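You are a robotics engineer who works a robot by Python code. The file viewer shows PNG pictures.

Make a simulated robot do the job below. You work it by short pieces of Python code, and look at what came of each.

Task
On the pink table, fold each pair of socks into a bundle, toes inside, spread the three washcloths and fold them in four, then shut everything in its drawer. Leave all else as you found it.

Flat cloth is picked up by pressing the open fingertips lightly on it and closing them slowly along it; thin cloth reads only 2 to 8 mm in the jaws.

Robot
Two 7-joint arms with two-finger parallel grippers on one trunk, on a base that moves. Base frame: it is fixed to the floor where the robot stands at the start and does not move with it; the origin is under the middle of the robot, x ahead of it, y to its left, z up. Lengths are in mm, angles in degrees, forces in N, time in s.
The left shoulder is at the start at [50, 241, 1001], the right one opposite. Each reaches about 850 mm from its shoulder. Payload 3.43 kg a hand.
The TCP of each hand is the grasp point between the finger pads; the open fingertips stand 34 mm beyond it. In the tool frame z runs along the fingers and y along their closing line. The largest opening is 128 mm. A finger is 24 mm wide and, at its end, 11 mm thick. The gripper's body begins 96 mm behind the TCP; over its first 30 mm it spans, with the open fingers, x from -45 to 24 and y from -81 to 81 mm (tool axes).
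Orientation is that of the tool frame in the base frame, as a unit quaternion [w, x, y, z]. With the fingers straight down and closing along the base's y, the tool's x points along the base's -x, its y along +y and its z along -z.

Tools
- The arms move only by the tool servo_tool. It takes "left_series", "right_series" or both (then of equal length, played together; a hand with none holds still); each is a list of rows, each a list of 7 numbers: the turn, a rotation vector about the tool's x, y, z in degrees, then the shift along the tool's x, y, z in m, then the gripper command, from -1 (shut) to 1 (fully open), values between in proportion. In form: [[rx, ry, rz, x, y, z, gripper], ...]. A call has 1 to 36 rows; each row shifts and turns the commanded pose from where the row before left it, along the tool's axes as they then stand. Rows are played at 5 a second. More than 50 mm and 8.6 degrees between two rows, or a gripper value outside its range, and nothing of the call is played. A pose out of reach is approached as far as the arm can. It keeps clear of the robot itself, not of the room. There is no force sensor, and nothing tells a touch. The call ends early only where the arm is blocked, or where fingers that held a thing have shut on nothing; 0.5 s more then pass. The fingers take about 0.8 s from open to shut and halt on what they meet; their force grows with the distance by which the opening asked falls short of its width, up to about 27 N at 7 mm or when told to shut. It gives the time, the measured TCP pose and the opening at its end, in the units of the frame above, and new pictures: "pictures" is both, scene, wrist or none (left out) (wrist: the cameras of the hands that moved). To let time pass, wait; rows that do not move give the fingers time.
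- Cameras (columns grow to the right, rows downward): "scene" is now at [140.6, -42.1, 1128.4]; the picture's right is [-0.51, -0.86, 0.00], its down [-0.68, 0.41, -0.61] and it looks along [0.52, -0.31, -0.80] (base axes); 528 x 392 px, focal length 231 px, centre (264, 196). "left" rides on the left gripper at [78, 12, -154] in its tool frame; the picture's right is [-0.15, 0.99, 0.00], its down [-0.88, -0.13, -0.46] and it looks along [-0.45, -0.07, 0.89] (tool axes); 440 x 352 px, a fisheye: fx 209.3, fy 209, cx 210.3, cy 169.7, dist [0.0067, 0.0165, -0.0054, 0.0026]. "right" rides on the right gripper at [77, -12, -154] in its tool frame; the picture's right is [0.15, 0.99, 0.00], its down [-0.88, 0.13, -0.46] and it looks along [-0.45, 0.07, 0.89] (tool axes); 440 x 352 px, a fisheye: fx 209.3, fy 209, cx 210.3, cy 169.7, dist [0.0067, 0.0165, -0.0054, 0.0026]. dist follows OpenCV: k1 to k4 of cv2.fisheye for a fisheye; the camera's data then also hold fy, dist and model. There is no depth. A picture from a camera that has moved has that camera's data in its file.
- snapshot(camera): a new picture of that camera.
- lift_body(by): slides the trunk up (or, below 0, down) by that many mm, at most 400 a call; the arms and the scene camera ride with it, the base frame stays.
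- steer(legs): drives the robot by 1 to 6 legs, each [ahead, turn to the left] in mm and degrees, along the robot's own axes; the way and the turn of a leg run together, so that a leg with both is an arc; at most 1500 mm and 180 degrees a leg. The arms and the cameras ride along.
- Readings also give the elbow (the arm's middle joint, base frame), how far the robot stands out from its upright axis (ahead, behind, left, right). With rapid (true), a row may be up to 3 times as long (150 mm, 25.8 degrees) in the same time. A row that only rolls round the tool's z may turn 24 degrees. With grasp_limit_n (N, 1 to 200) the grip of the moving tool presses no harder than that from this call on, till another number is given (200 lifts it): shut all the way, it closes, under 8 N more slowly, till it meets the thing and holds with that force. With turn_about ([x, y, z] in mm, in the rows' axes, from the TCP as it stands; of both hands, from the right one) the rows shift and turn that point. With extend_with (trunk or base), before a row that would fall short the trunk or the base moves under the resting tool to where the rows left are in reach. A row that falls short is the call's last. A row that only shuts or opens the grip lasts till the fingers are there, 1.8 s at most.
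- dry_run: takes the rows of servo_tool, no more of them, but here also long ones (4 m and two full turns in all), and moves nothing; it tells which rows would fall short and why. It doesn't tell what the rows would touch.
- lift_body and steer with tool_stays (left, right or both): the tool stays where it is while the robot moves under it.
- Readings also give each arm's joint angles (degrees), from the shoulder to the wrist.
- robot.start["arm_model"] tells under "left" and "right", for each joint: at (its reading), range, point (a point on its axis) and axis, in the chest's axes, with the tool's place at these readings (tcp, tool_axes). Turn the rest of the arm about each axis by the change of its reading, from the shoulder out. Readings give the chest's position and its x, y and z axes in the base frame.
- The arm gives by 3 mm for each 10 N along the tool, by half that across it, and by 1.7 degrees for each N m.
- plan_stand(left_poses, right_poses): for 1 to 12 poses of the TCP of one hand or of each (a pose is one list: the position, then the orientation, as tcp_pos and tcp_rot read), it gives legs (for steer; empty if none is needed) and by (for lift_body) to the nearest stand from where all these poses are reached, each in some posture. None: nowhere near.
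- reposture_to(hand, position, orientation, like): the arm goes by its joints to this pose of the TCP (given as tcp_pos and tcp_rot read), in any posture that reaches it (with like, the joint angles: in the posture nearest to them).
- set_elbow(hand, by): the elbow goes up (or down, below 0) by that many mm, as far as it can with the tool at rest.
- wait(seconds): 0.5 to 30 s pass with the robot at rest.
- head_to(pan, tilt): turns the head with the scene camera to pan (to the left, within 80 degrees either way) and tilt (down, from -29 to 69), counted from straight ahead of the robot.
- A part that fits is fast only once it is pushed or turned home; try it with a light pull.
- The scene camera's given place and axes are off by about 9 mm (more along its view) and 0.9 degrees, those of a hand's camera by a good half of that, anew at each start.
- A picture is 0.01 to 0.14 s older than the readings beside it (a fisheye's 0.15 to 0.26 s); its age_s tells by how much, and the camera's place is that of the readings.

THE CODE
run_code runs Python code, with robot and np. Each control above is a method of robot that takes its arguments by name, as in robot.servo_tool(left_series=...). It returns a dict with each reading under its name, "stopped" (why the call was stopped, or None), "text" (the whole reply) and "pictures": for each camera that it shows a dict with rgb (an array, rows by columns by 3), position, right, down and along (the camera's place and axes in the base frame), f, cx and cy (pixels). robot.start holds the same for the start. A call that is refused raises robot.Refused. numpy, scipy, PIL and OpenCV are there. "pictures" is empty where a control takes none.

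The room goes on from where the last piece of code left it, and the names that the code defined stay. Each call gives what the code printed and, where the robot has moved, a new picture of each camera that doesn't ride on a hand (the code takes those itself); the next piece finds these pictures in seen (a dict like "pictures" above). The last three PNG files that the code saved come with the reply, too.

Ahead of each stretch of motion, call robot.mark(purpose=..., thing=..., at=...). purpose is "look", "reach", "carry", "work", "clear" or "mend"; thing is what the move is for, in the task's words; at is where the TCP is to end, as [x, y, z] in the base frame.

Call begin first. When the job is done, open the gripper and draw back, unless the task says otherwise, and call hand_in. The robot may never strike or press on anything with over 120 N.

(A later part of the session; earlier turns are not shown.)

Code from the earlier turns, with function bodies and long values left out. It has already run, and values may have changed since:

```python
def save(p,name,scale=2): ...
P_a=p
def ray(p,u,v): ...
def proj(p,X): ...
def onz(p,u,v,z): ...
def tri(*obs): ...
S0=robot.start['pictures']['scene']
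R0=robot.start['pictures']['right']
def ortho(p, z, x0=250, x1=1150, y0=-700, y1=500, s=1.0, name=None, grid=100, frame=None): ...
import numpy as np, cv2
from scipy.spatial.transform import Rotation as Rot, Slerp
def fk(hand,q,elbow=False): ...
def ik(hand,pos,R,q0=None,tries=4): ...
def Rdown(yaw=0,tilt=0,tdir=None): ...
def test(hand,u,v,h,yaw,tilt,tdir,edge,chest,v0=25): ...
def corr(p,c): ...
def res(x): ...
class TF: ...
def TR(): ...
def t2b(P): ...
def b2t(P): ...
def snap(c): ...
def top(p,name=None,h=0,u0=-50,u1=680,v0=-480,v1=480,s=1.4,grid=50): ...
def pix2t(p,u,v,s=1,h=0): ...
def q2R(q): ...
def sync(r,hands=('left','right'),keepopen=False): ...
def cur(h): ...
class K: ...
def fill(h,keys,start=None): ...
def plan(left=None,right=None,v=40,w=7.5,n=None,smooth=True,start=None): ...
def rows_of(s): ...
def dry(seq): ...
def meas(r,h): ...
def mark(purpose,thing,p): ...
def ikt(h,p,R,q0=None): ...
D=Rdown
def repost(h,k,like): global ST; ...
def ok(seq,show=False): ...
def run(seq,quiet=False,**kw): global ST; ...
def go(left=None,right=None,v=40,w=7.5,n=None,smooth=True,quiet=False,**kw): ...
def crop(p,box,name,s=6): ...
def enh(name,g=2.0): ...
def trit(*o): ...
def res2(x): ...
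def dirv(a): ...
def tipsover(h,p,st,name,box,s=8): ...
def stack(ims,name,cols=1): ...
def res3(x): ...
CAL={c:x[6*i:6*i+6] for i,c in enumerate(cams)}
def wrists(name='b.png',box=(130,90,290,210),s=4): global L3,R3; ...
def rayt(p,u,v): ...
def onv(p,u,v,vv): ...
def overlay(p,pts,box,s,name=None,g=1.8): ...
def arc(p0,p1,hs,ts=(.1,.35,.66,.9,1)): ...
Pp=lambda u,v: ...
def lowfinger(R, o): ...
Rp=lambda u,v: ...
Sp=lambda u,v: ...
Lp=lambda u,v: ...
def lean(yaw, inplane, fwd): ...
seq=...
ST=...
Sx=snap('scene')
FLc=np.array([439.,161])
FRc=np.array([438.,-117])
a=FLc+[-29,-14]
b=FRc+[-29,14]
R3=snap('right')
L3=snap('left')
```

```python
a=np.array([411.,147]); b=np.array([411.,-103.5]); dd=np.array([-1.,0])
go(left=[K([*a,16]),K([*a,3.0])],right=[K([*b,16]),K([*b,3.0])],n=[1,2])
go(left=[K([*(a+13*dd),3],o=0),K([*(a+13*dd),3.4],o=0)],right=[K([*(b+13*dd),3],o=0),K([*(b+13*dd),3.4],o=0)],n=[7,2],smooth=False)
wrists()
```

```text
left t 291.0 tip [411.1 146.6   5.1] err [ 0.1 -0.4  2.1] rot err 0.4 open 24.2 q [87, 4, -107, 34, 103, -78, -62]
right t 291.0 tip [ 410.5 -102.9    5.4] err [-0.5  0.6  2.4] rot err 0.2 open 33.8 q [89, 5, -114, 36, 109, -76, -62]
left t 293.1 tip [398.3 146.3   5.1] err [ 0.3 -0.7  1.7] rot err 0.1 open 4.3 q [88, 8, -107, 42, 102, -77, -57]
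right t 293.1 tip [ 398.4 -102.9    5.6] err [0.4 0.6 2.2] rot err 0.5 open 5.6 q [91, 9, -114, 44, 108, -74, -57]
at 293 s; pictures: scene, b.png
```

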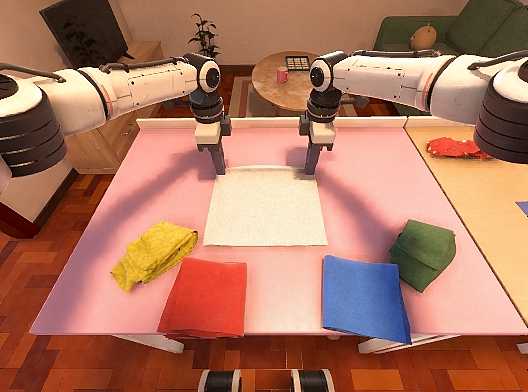

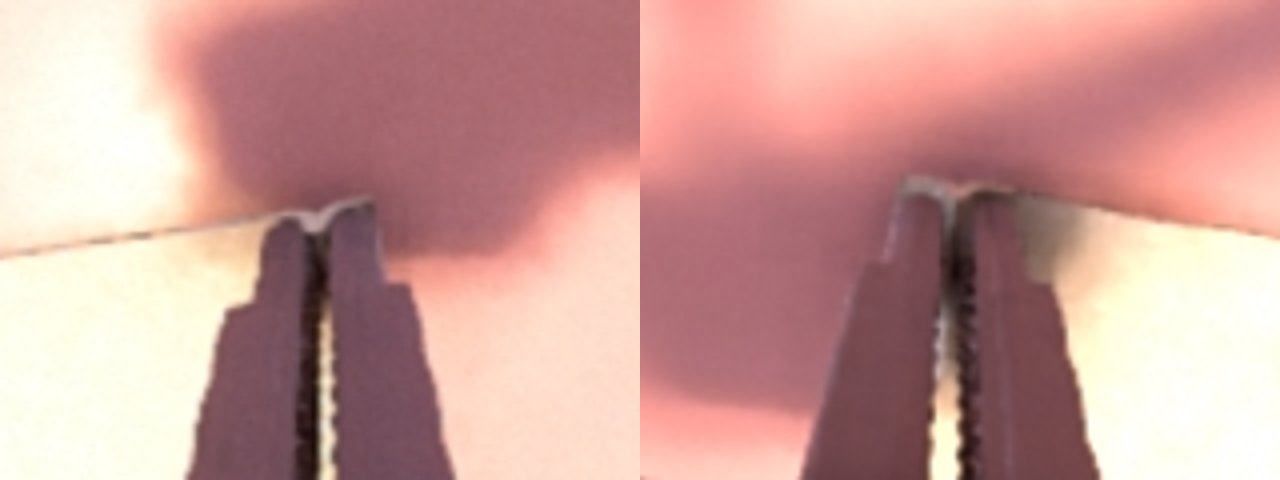

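```python
Sx=snap('scene'); 
g_=np.asarray(Sx['rgb']).astype(float)
def edge_v(col,r0,r1):
    p=g_[r0:r1,col-2:col+3,1].mean(1); k=np.argmin(np.diff(p)); return r0+k+1
print([pix2t(Sx,c,edge_v(c,238,254),1,4) for c in (210,265,320)])
a0=cur('left').p[:2];b0=cur('right').p[:2]; a1=np.array([211,147.]); b1=np.array([211.,-101.5]); hs=(42,80,78,45,15)
mark('work','fold the white washcloth in half',[211,22,15])
go(left=[K(p,D(-90,t,0)) for p,t in zip(arc(a0,a1,hs),(0,3,7,10,12))],right=[K(p,D(90,t,0)) for p,t in zip(arc(b0,b1,hs),(0,3,7,10,12))],v=24)
wrists('c.png',box=(100,60,340,240),s=3)
mark('clear','white washcloth',[205,22,65])
go(left=[K([*(a1+9*dd),21],o=30),K([*(a1+9*dd),65],o=32)],right=[K([*(b1+9*dd),21],o=30),K([*(b1+9*dd),65],o=32)],n=[3,3],smooth=False,quiet=True)
wrists(box=(100,60,340,240),s=3);Sx=snap('scene');top(Sx,'a.png',h=8,u0=100,u1=380,v0=-200,v1=240,s=2.5)
```

```text
[array([170.1, 146.4,   4. ]), array([167.4,  23.7,   4. ]), array([169.5, -98.5,   4. ])]
left t 296.1 tip [210.1 146.9  15.4] err [-0.9 -0.1  0.4] rot err 0.3 open 4.3 q [102, 33, -118, 118, 76, -65, -3]
right t 296.1 tip [ 209.5 -101.5   14.9] err [-1.5 -0.  -0.1] rot err 0.5 open 5.6 q [109, 29, -126, 118, 79, -58, 0]
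at 298 s; pictures: scene, c.png, b.png, a.png
```

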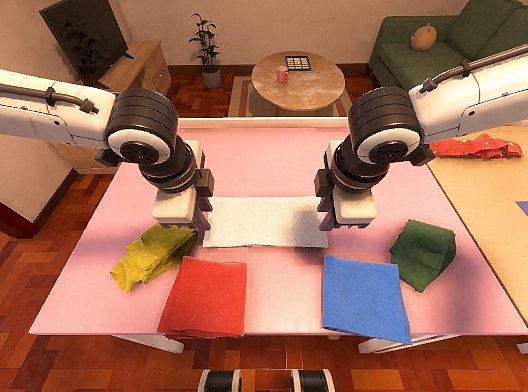

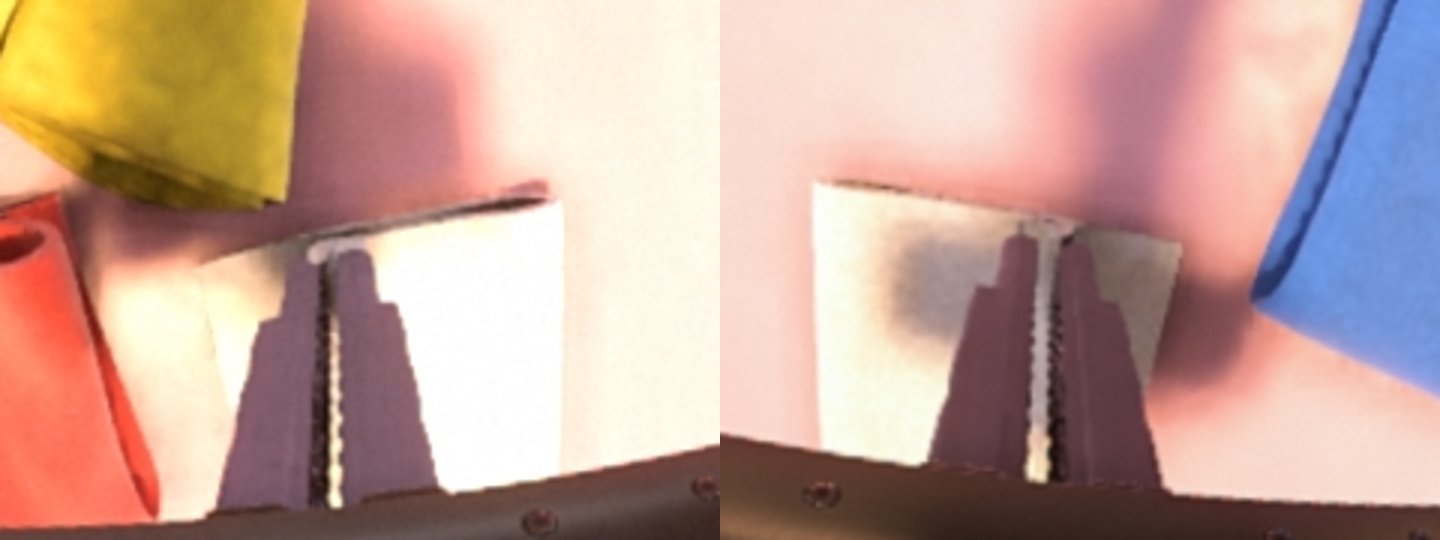

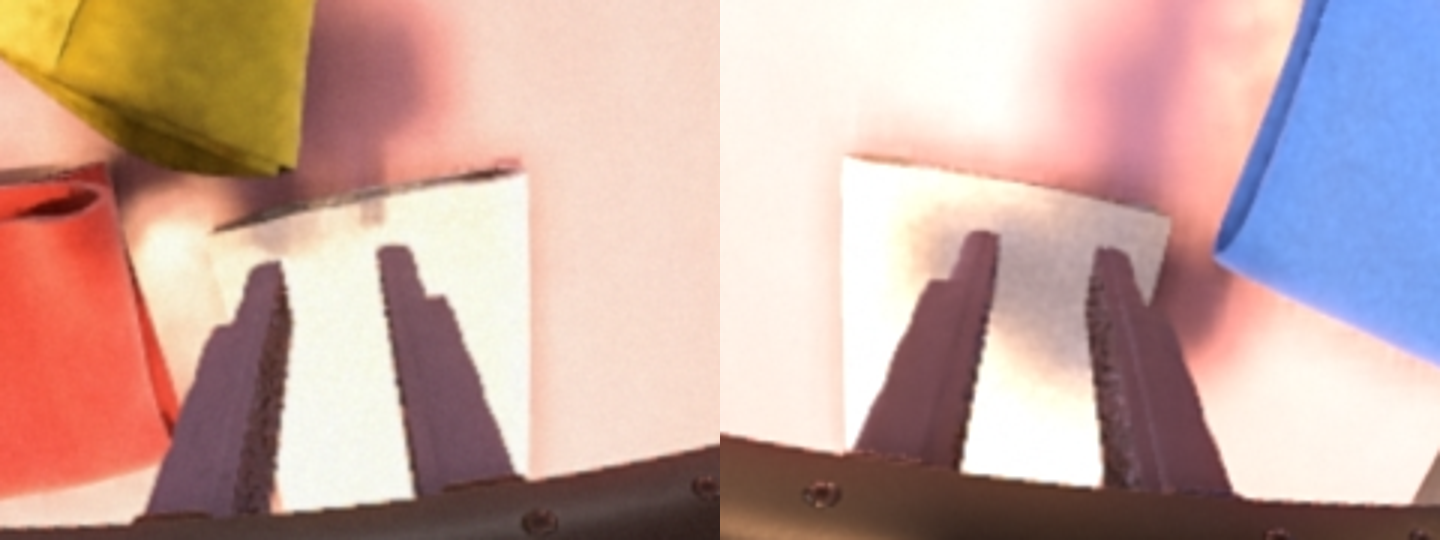

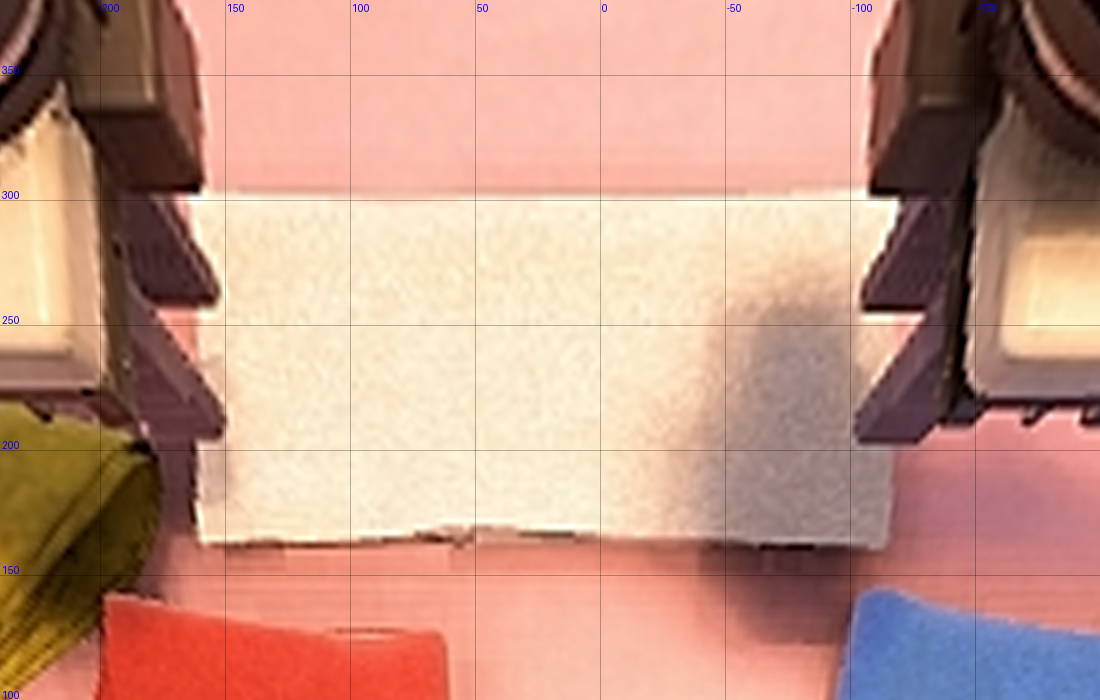

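```python
print([pix2t(L3,100+213/3,60+235/3,1,8),pix2t(L3,100+527/3,60+172/3,1,8),pix2t(R3,100+(1171-720)/3,60+218/3,1,8),pix2t(R3,100+(843-720)/3,60+157/3,1,8)])
sync(ST,keepopen=True)
mL=np.array([232,161.]); mR=np.array([232,-117.]); d=np.array([0,-1.]); c=mL+30*d
mark('reach','left end of the white washcloth',[*c,7])
go(left=[K([170,290,110],D(-50,5,0)),K([130,380,130],D(-20,0),40)],right=[K([225,10,55],D(45),36),K([*c,24],D(0),36)],w=8.4)
go(right=[K([*c,5.8])],n=2)
go(right=[K([*(c+11*d),5.8],o=0),K([*(c+11*d),6.2],o=0)],n=[7,2],smooth=False)
R3=snap('right');crop(R3,(120,40,320,220),'b.png',4);enh('b.png',1.6)
```

```text
[array([164.2, 157.3,   8. ]), array([304.1, 157.8,   8. ]), array([ 162.2, -112.8,    8. ]), array([ 308.2, -113.3,    8. ])]
left t 300.6 tip [130.2 380.3 130.4] err [0.2 0.3 0.4] rot err 0.3 open 40.3 q [122, 80, -115, 123, 98, -93, 22]
right t 300.6 tip [230.7 130.8  23.2] err [-1.3 -0.2 -0.8] rot err 0.5 open 34.1 q [101, -14, -118, 66, 114, -68, 72]
right t 301.4 tip [232.  130.3   8.1] err [ 0.  -0.7  2.3] rot err 0.3 open 34.1 q [99, -14, -119, 65, 113, -67, 72]
right t 303.2 tip [232.2 121.6   8.2] err [0.2 1.6 2. ] rot err 0.5 open 7.8 q [100, -11, -119, 68, 112, -65, 73]
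at 303 s; pictures: scene, b.png
```

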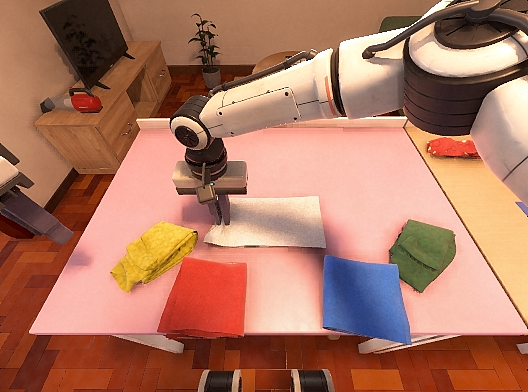

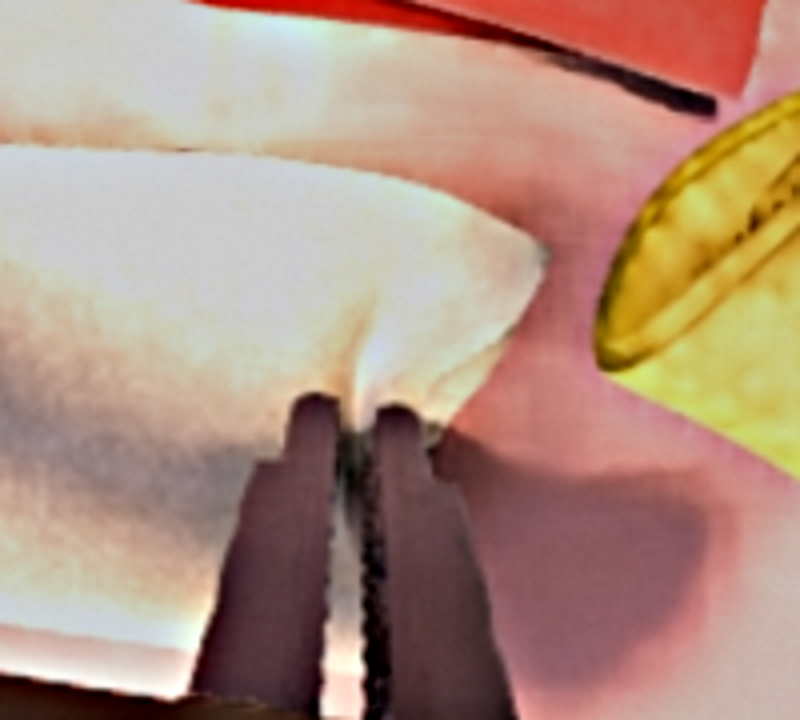

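```python
a0=cur('right').p[:2]; a1=np.array([233,-61.])
mark('work','fold the white washcloth in four',[*a1,22])
go(right=[K(p,D(0,t,90)) for p,t in zip(arc(a0,a1,(42,84,84,50,22)),(0,3,8,12,14))],v=24)
R3=snap('right');crop(R3,(110,40,330,220),'b.png',4);enh('b.png',1.8);Sx=snap('scene');crop(Sx,(230,160,370,270),'a.png',7);enh('a.png',1.8)
```

```text
right t 306.3 tip [233.7 -61.4  22.3] err [ 0.7 -0.4  0.3] rot err 0.2 open 7.1 q [104, 32, -120, 102, 105, -53, 61]
at 306 s; pictures: scene, b.png, a.png
```

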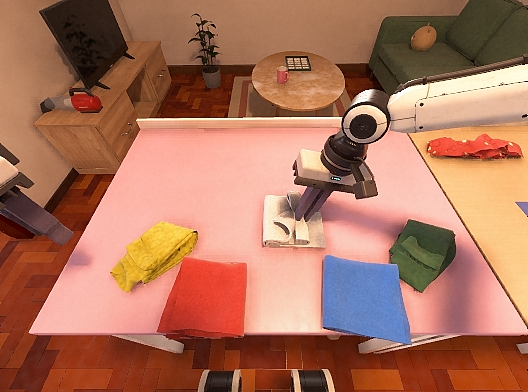

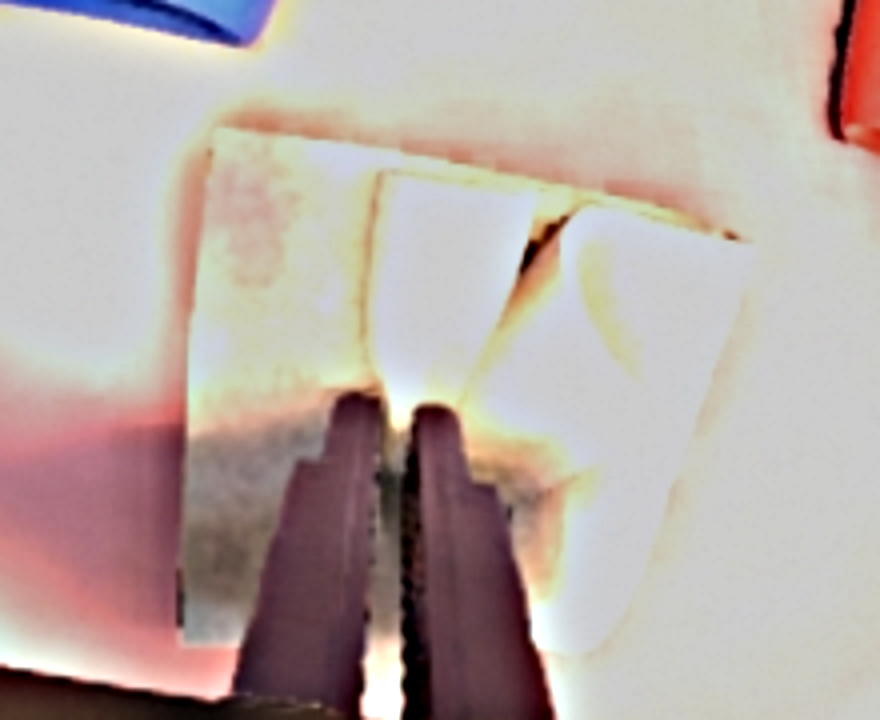

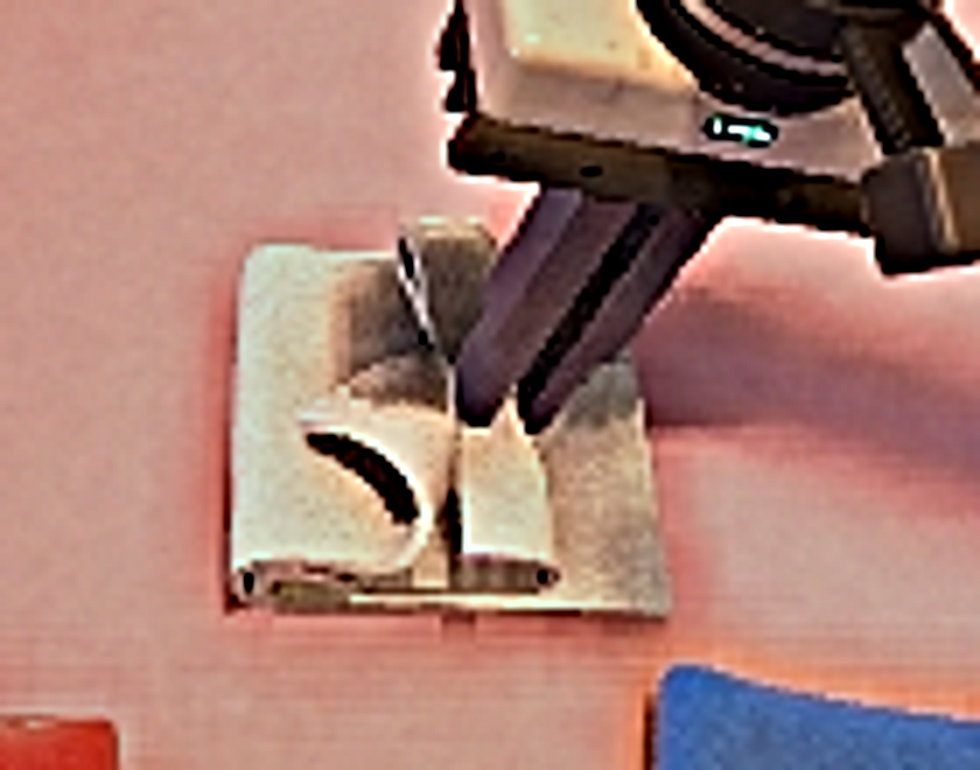

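```python
mark('clear','white washcloth',[255,-70,90])
go(right=[K([233,-72,26],o=32),K([233,-82,45],o=36),K([250,-70,95],D(0,8,90),o=36)],n=[3,2,2],smooth=False)
R3=snap('right');crop(R3,(110,20,330,200),'b.png',4);enh('b.png',2.2);Sx=snap('scene');crop(Sx,(230,160,370,270),'a.png',7);enh('a.png',1.8)
```

```text
right t 308.2 tip [250.4 -70.7  95.2] err [ 0.4 -0.7  0.2] rot err 0.6 open 36.3 q [112, 29, -117, 98, 112, -65, 60]
at 308 s; pictures: scene, b.png, a.png
```

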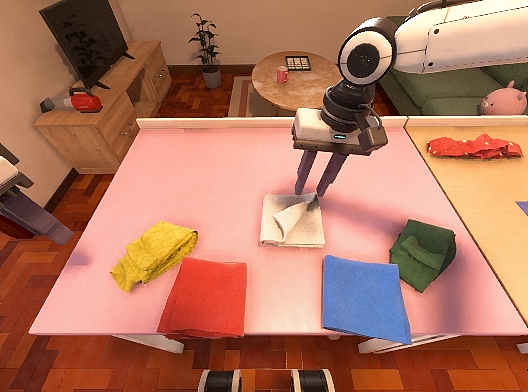

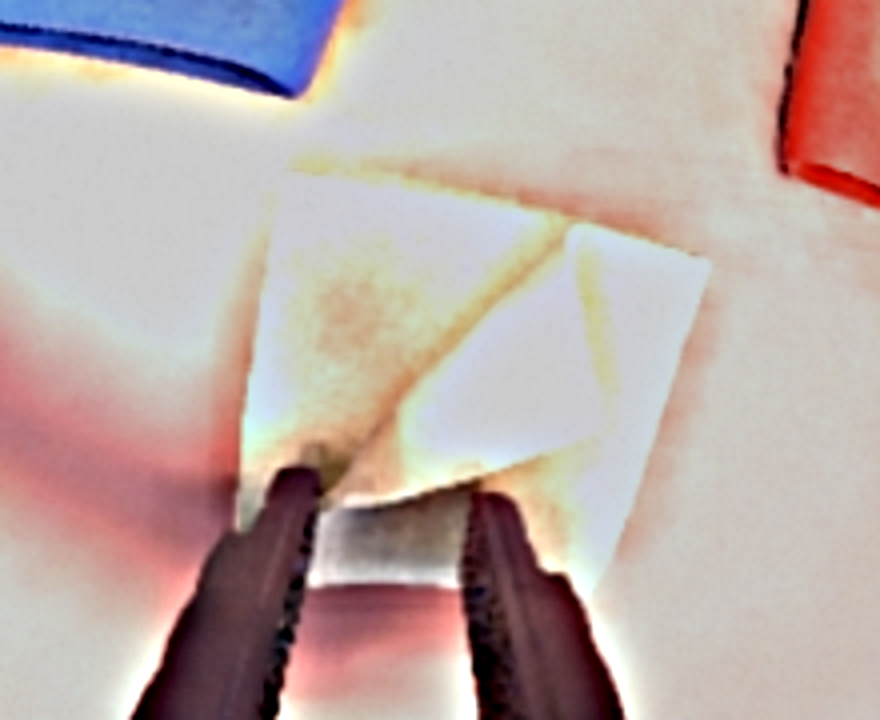

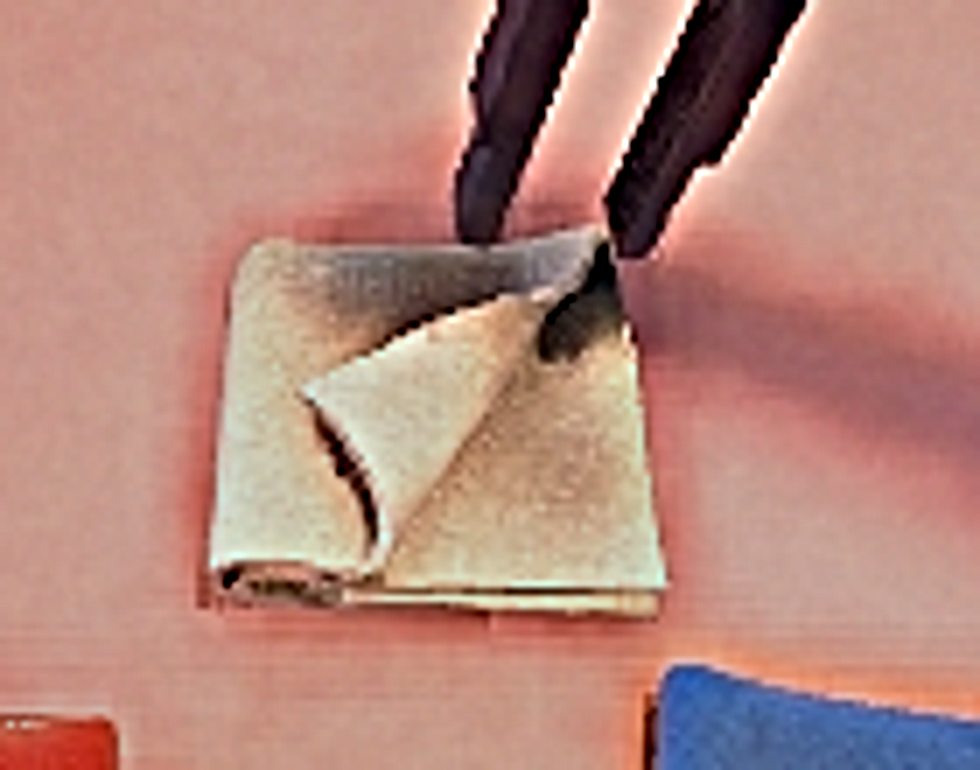

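```python
Sp=lambda u,v:(Sx,230+u/7,160+v/7); Rp=lambda u,v:(R3,110+u/4,20+v/4)
for nm,s_,r_ in [('tip',(302,392),(608,428)),('near end of fold',(385,550),(575,225)),('far end',(545,290),(340,505)),('spine near',(212,570),(710,262)),('corner',(666,587),(288,170)),('hem mid',(362,470),(597,310)),('far hem mid',(430,320),(480,480))]:
    print(nm,trit(Sp(*s_),Rp(*r_)))
L3=snap('left');crop(L3,(0,130,140,290),'b.png',6);enh('b.png',2)
```

```text
tip (array([232.,   7.,  30.]), [3.1, 3.1])
near end of fold (array([171., -18.,  33.]), [0.6, 0.6])
far end (array([270., -78.,  33.]), [1.4, 1.4])
spine near (array([171.,  35.,  21.]), [1.9, 1.9])
corner (array([ 167., -106.,   14.]), [1.0, 1.0])
hem mid (array([194., -11.,  44.]), [2.0, 2.0])
far hem mid (array([253., -36.,  40.]), [2.4, 2.4])
at 308 s; pictures: b.png
```

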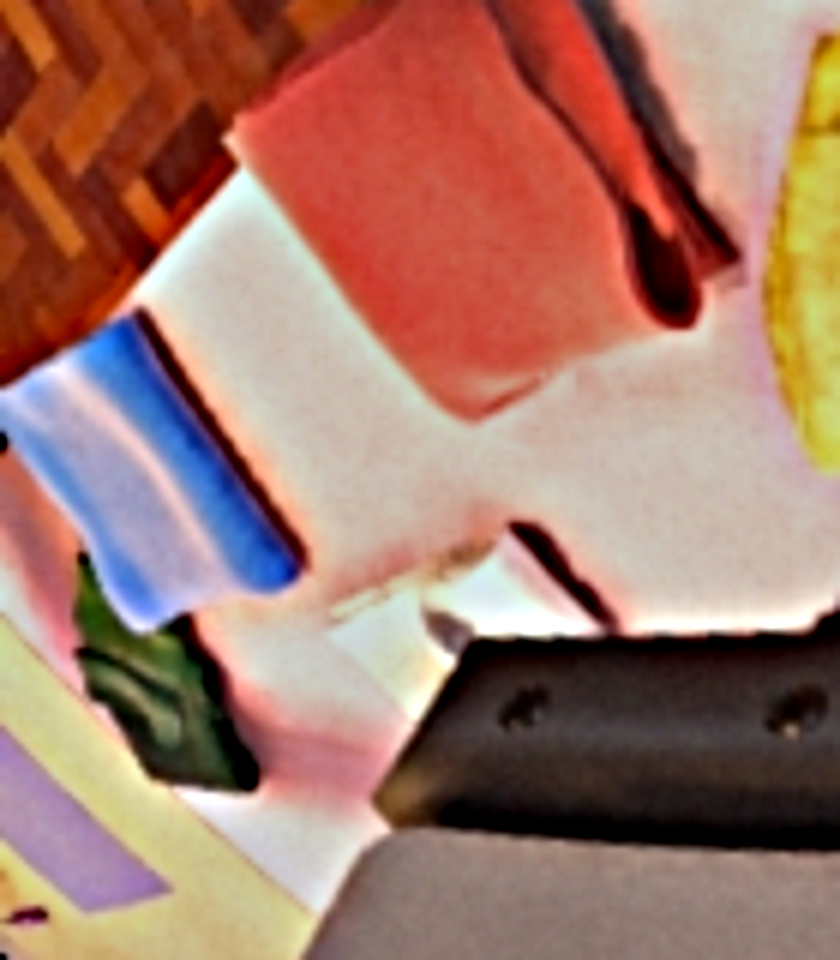

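```python
mark('mend','dog-eared corner of the white washcloth',[185,-60,30])
go(right=[K([222,28,70],D(-20,12,-110),o=0),K([218,27,29],D(-20,15,-110),o=0)],v=[40,18],quiet=True)
go(right=[K([204,-12,27]),K([190,-52,27]),K([186,-66,40]),K([200,-75,90],D(-12,8,-110))],v=[12,12,12,22])
R3=snap('right');crop(R3,(110,20,330,200),'b.png',4);enh('b.png',2.2);Sx=snap('scene');crop(Sx,(230,160,370,270),'a.png',7);enh('a.png',1.8)
```

```text
right t 313.1 tip [200.6 -75.8  90. ] err [ 0.6 -0.8  0. ] rot err 0.5 open 0.0 q [117, 17, -123, 101, 114, -72, 82]
at 313 s; pictures: scene, b.png, a.png
```

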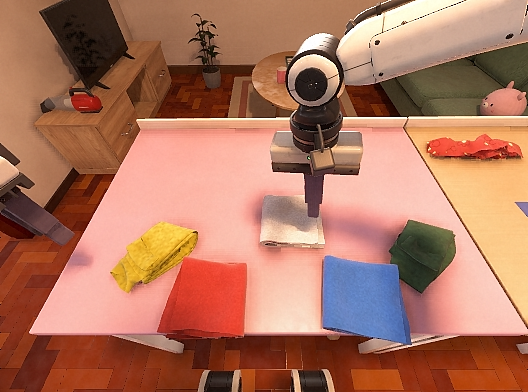

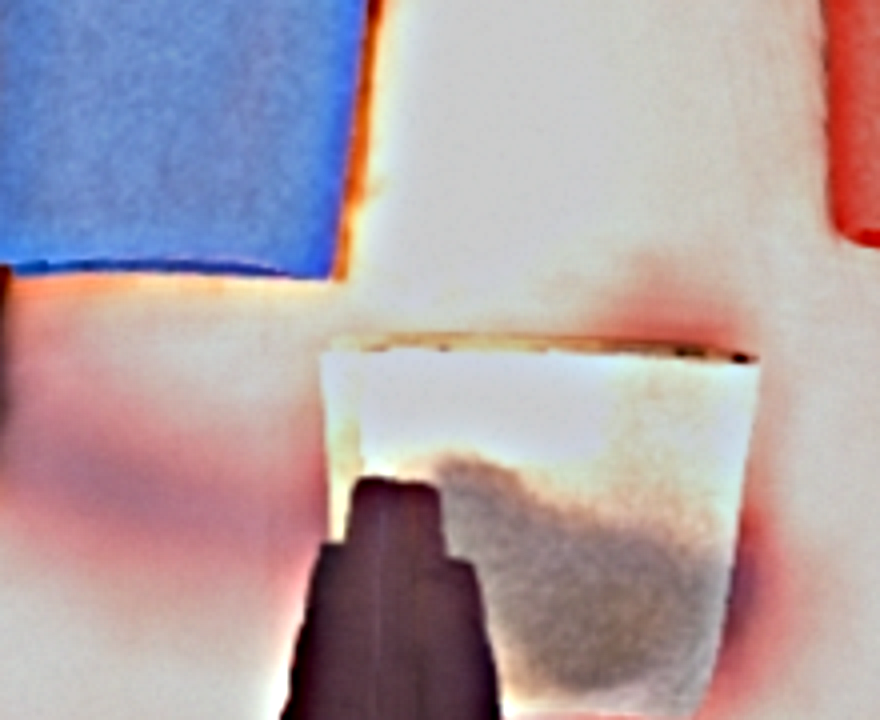

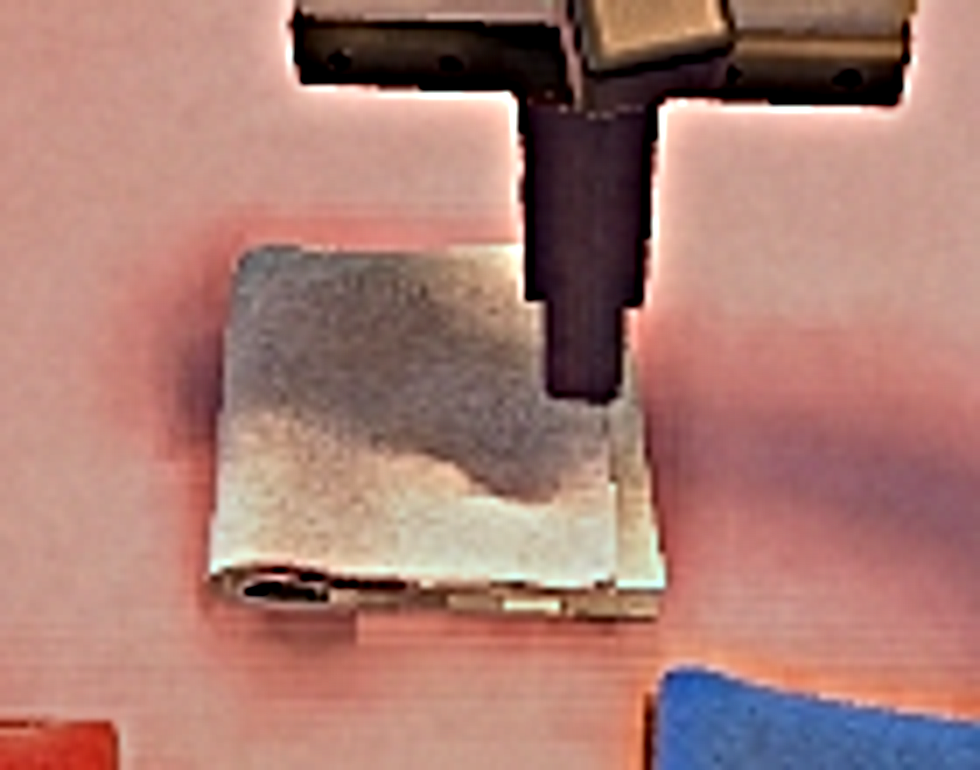

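```python
S0c=corr(S0,CAL['scene']);Pac=corr(P_a,CAL['scene']);R0c=corr(R0,CAL['right'])
print('knob face',trit((R0c,797/3,572/3),(S0c,130+727/5,130+368/5),(Pac,1186/3,882/3)))
print('knob root',trit((R0c,782/3,603/3),(S0c,130+714/5,130+331/5),(Pac,1182/3,855/3)))
def onu(p,u,v,uu):
    o,d=rayt(p,u,v); return (o+d*(uu-o[0])/d[0]).round()
print('BL',trit((S0c,130+168/5,130+541/5),(Pac,801/3,789/3)))
for uu in (20,25,30): print(uu,onu(S0c,130+168/5,130+541/5,uu),onu(Pac,801/3,789/3,uu),onu(R0c,360/3,400/3,uu),onu(R0c,620/3,510/3,uu),onu(S0c,130+700/5,130+408/5,uu))
stack([crop(R0c,(240,165,290,215),'a.png',10),crop(S0c,(255,180,295,220),'a.png',12),crop(Pac,(375,270,415,310),'a.png',12)],'a.png',3)
```

```text
knob face (array([  10., -120.,  -92.]), [0.3, 2.3, 2.1])
knob root (array([  29., -119.,  -90.]), [0.9, 1.0, 0.9])
BL (array([  31.,  142., -153.]), [0.1, 0.1])
20 [  20.  136. -135.] [  20.  138. -134.] [  20. -370. -127.] [  20. -218. -110.] [  20. -110. -138.]
25 [  25.  139. -143.] [  25.  140. -142.] [  25. -374. -138.] [  25. -216. -120.] [  25. -112. -146.]
30 [  30.  141. -151.] [  30.  141. -151.] [  30. -377. -149.] [  30. -214. -131.] [  30. -113. -154.]
at 313 s; pictures: a.png
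```

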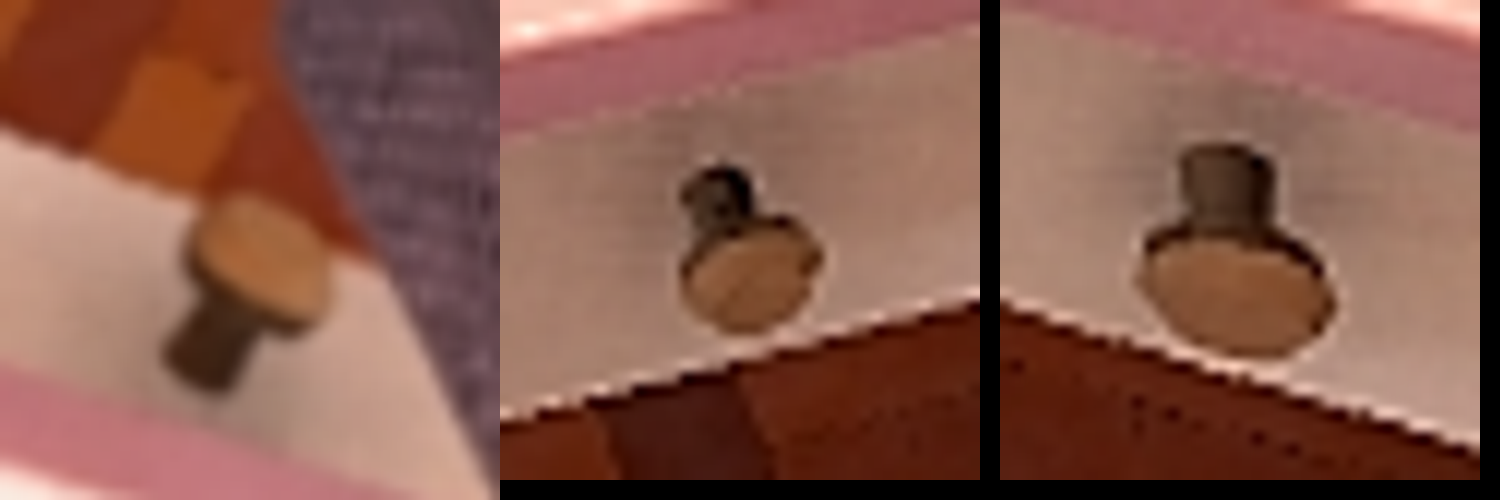

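```python
print('face',trit((R0c,266.0,190.3),(S0c,276.3,203.9),(Pac,394.8,294.8)),'root',trit((R0c,260.3,201.2),(S0c,273.2,196.2),(Pac,393.9,284.4)))
Sbefore=snap('scene')
mark('reach','drawer knob',[10,-120,-91])
r=robot.steer(legs=[[-270,0]]); ST=r; print(r['stopped'],r['robot x, y, heading'],b2t(r['chest position']).round())
sync(ST,keepopen=True)
r=robot.head_to(pan=-8,tilt=58); ST=r
Sx=snap('scene');save(Sx,'a.png',3);top(Sx,'b.png',h=5,u0=-60,u1=400,s=1.5)
```

```text
face (array([   8., -120.,  -92.]), [0.7, 1.5, 0.9]) root (array([  29., -120.,  -90.]), [0.9, 1.3, 0.5])
None [-56.6, 40.0, -13.7] [-487.   20.  353.]
at 316 s; pictures: scene, a.png, b.png
```

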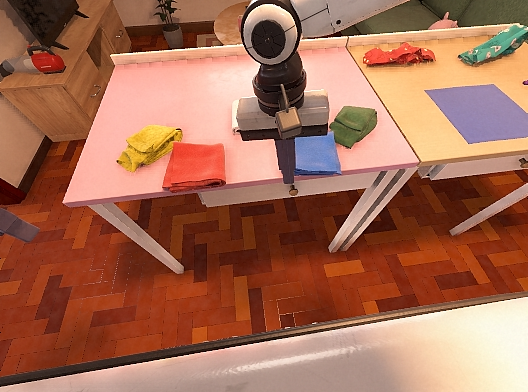

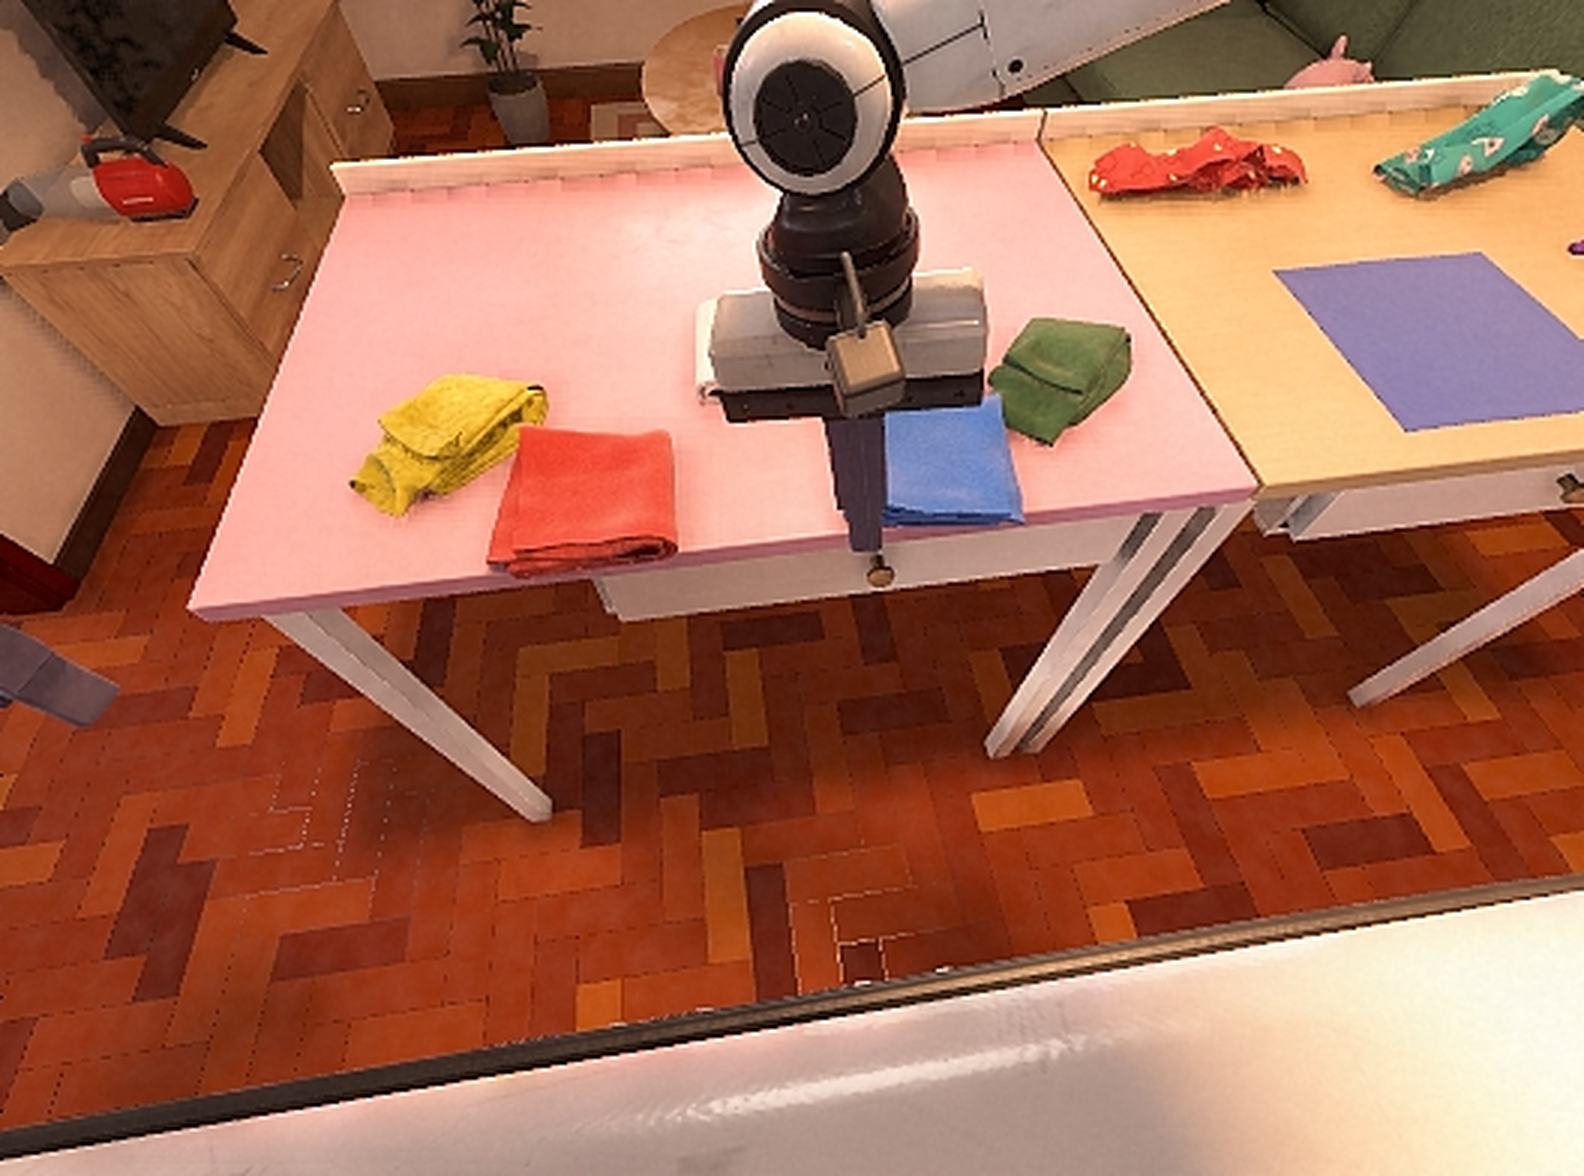

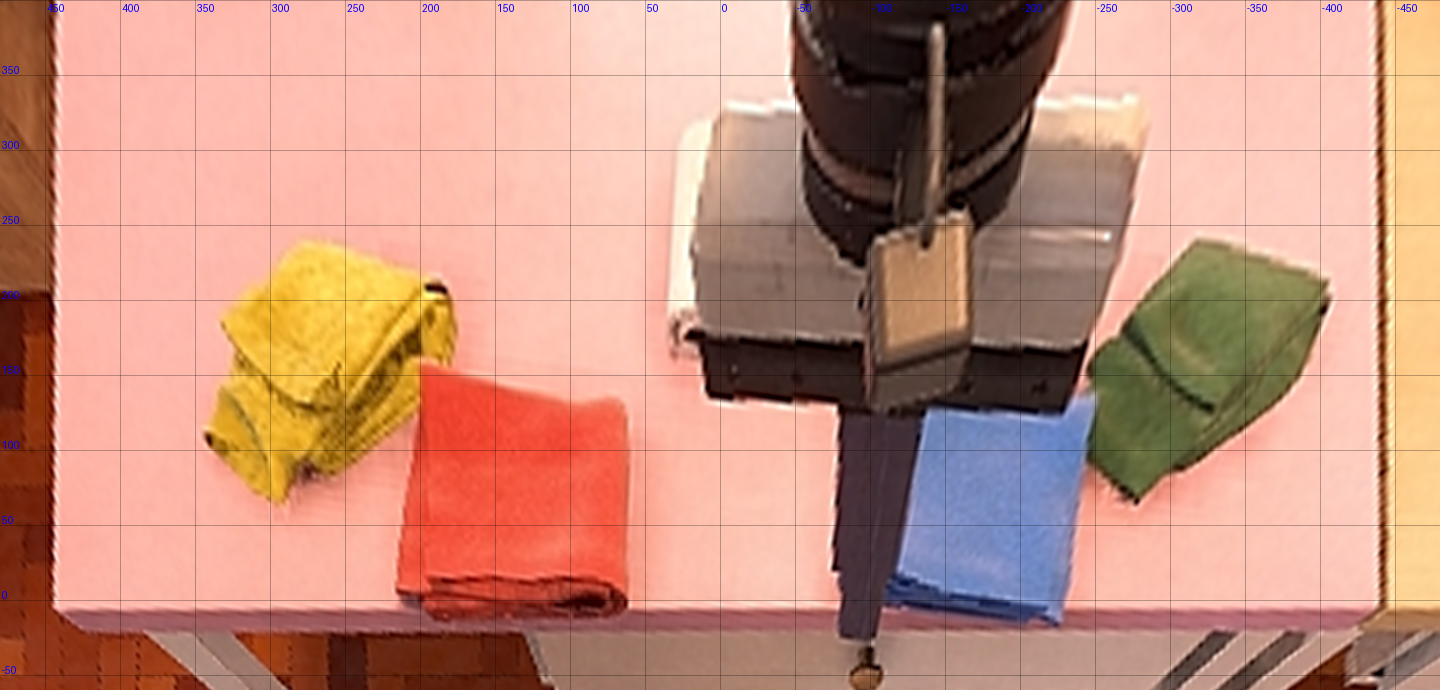

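```python
def Rk(al,be):
    al,be=np.radians([al,be]); z=np.array([np.cos(al),np.sin(al)*np.cos(be),-np.sin(al)*np.sin(be)]); y=np.array([0,np.sin(be),np.cos(be)])
    return np.array([np.cross(y,z),y,z]).T
kn=np.array([9,-120,-91.])
def knobkey(pull,al,be,depth=16,o=None):
    R=Rk(al,be); return K(kn-[pull,0,0]+depth*R[:,2],R,o)
for be in (20,35,50):
  for al2 in (55,70):
    print(be,al2,end=' '); 
    seq=plan(right=[knobkey(0,48,be,-50,56),knobkey(0,48,be),knobkey(50,48,be),knobkey(200,al2,be),knobkey(320,al2,be)]); ok(seq,True)
```

```text
20 55 dry 23 rows: every row is in reach
20 70 dry 23 rows: every row is in reach
35 55 dry 21 rows: right hand would fall short: row 21 (row 21: the arm would meet the robot's body; short by 22.0 mm and 0.0 degrees; the last pose is in reach with the trunk moved by -100.0 mm; with extend_with the robot looks for a place from which the rows are in reach)
35 70 dry 21 rows: every row is in reach
50 55 dry 20 rows: right hand would fall short: row 19, 20 (row 19: the arm would meet the robot's body; short by 4.0 mm and 0.0 degrees; no clear posture reaches the last pose from here; it does with the base -100.0 mm ahead and 0.0 to the left; it does with the tool turned by [6.0, 22.0, 19.0] degrees about the base axes; with extend_with the robot looks for a place from which the rows are in reach)
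50 70 dry 20 rows: right hand would fall short: row 20 (row 20: the arm would meet the robot's body; short by 5.0 mm and 0.0 degrees; no clear posture reaches the last pose from here; it does with the base -100.0 mm ahead and 0.0 to the left; it does with the tool turned by [-7.0, 13.0, 4.0] degrees about the base axes; with extend_with the robot looks for a place from which the rows are in reach)
at 316 s; pictures: scene
```

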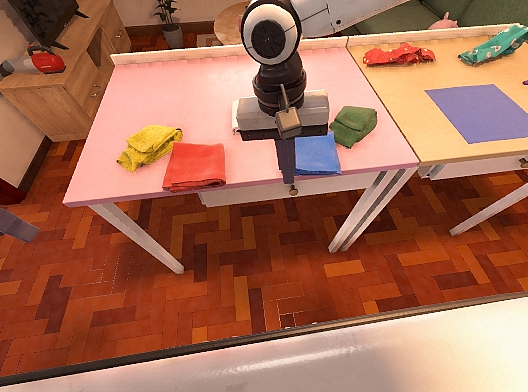

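```python
import os, glob
print(ST['text'])
for al,be in [(48,20),(48,30),(55,20),(70,20)]:
    print(al,be,Rk(al,be).round(2).T.tolist(), knobkey(0,al,be).p.round(1))
ps=snap('scene'); pr=snap('right'); pl=snap('left')
from PIL import Image
Image.fromarray(ps['rgb']).resize((1056,784),Image.LANCZOS).save('s.png')
Image.fromarray(np.hstack([pl['rgb'],pr['rgb']])).resize((1760,704),Image.LANCZOS).save('w.png')
```

```text
t: 316.3
left_tcp_pos: [363.3, 303.0, 962.9]
left_tcp_rot: [-0.001, 0.293, 0.956, 0.0]
left_opening: 40.3
left_joint angles: [122.0, 80.1, -115.1, 123.5, 98.0, -92.6, 22.1]
left_elbow: [180.0, 541.0, 1183.0]
right_tcp_pos: [323.3, -151.7, 922.3]
right_tcp_rot: [-0.025, 0.222, 0.972, -0.067]
right_opening: 0.0
right_joint angles: [117.4, 16.9, -122.6, 100.9, 114.0, -71.9, 82.6]
right_elbow: [178.0, -342.0, 1281.0]
trunk travel left (down, up): [-324.0, 78.0]
robot x, y, heading: [-57.1, 40.1, -13.7]
stands out: [470.0, 280.0, 610.0, 380.0]
chest position: [-60.6, 40.5, 1152.2]
chest axes: [[0.9712, -0.2384, 0.0], [0.2384, 0.9712, 0.0], [0.0, 0.0, 1.0]]
head pan, tilt: [-7.9, 58.0]
48 20 [[-0.74, 0.63, -0.23], [0.0, 0.34, 0.94], [0.67, 0.7, -0.25]] [  19.7 -108.8  -95.1]
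48 30 [[-0.74, 0.58, -0.33], [0.0, 0.5, 0.87], [0.67, 0.64, -0.37]] [  19.7 -109.7  -96.9]
55 20 [[-0.82, 0.54, -0.2], [0.0, 0.34, 0.94], [0.57, 0.77, -0.28]] [  18.2 -107.7  -95.5]
70 20 [[-0.94, 0.32, -0.12], [0.0, 0.34, 0.94], [0.34, 0.88, -0.32]] [  14.5 -105.9  -96.1]
at 316 s; pictures: s.png, w.png
```

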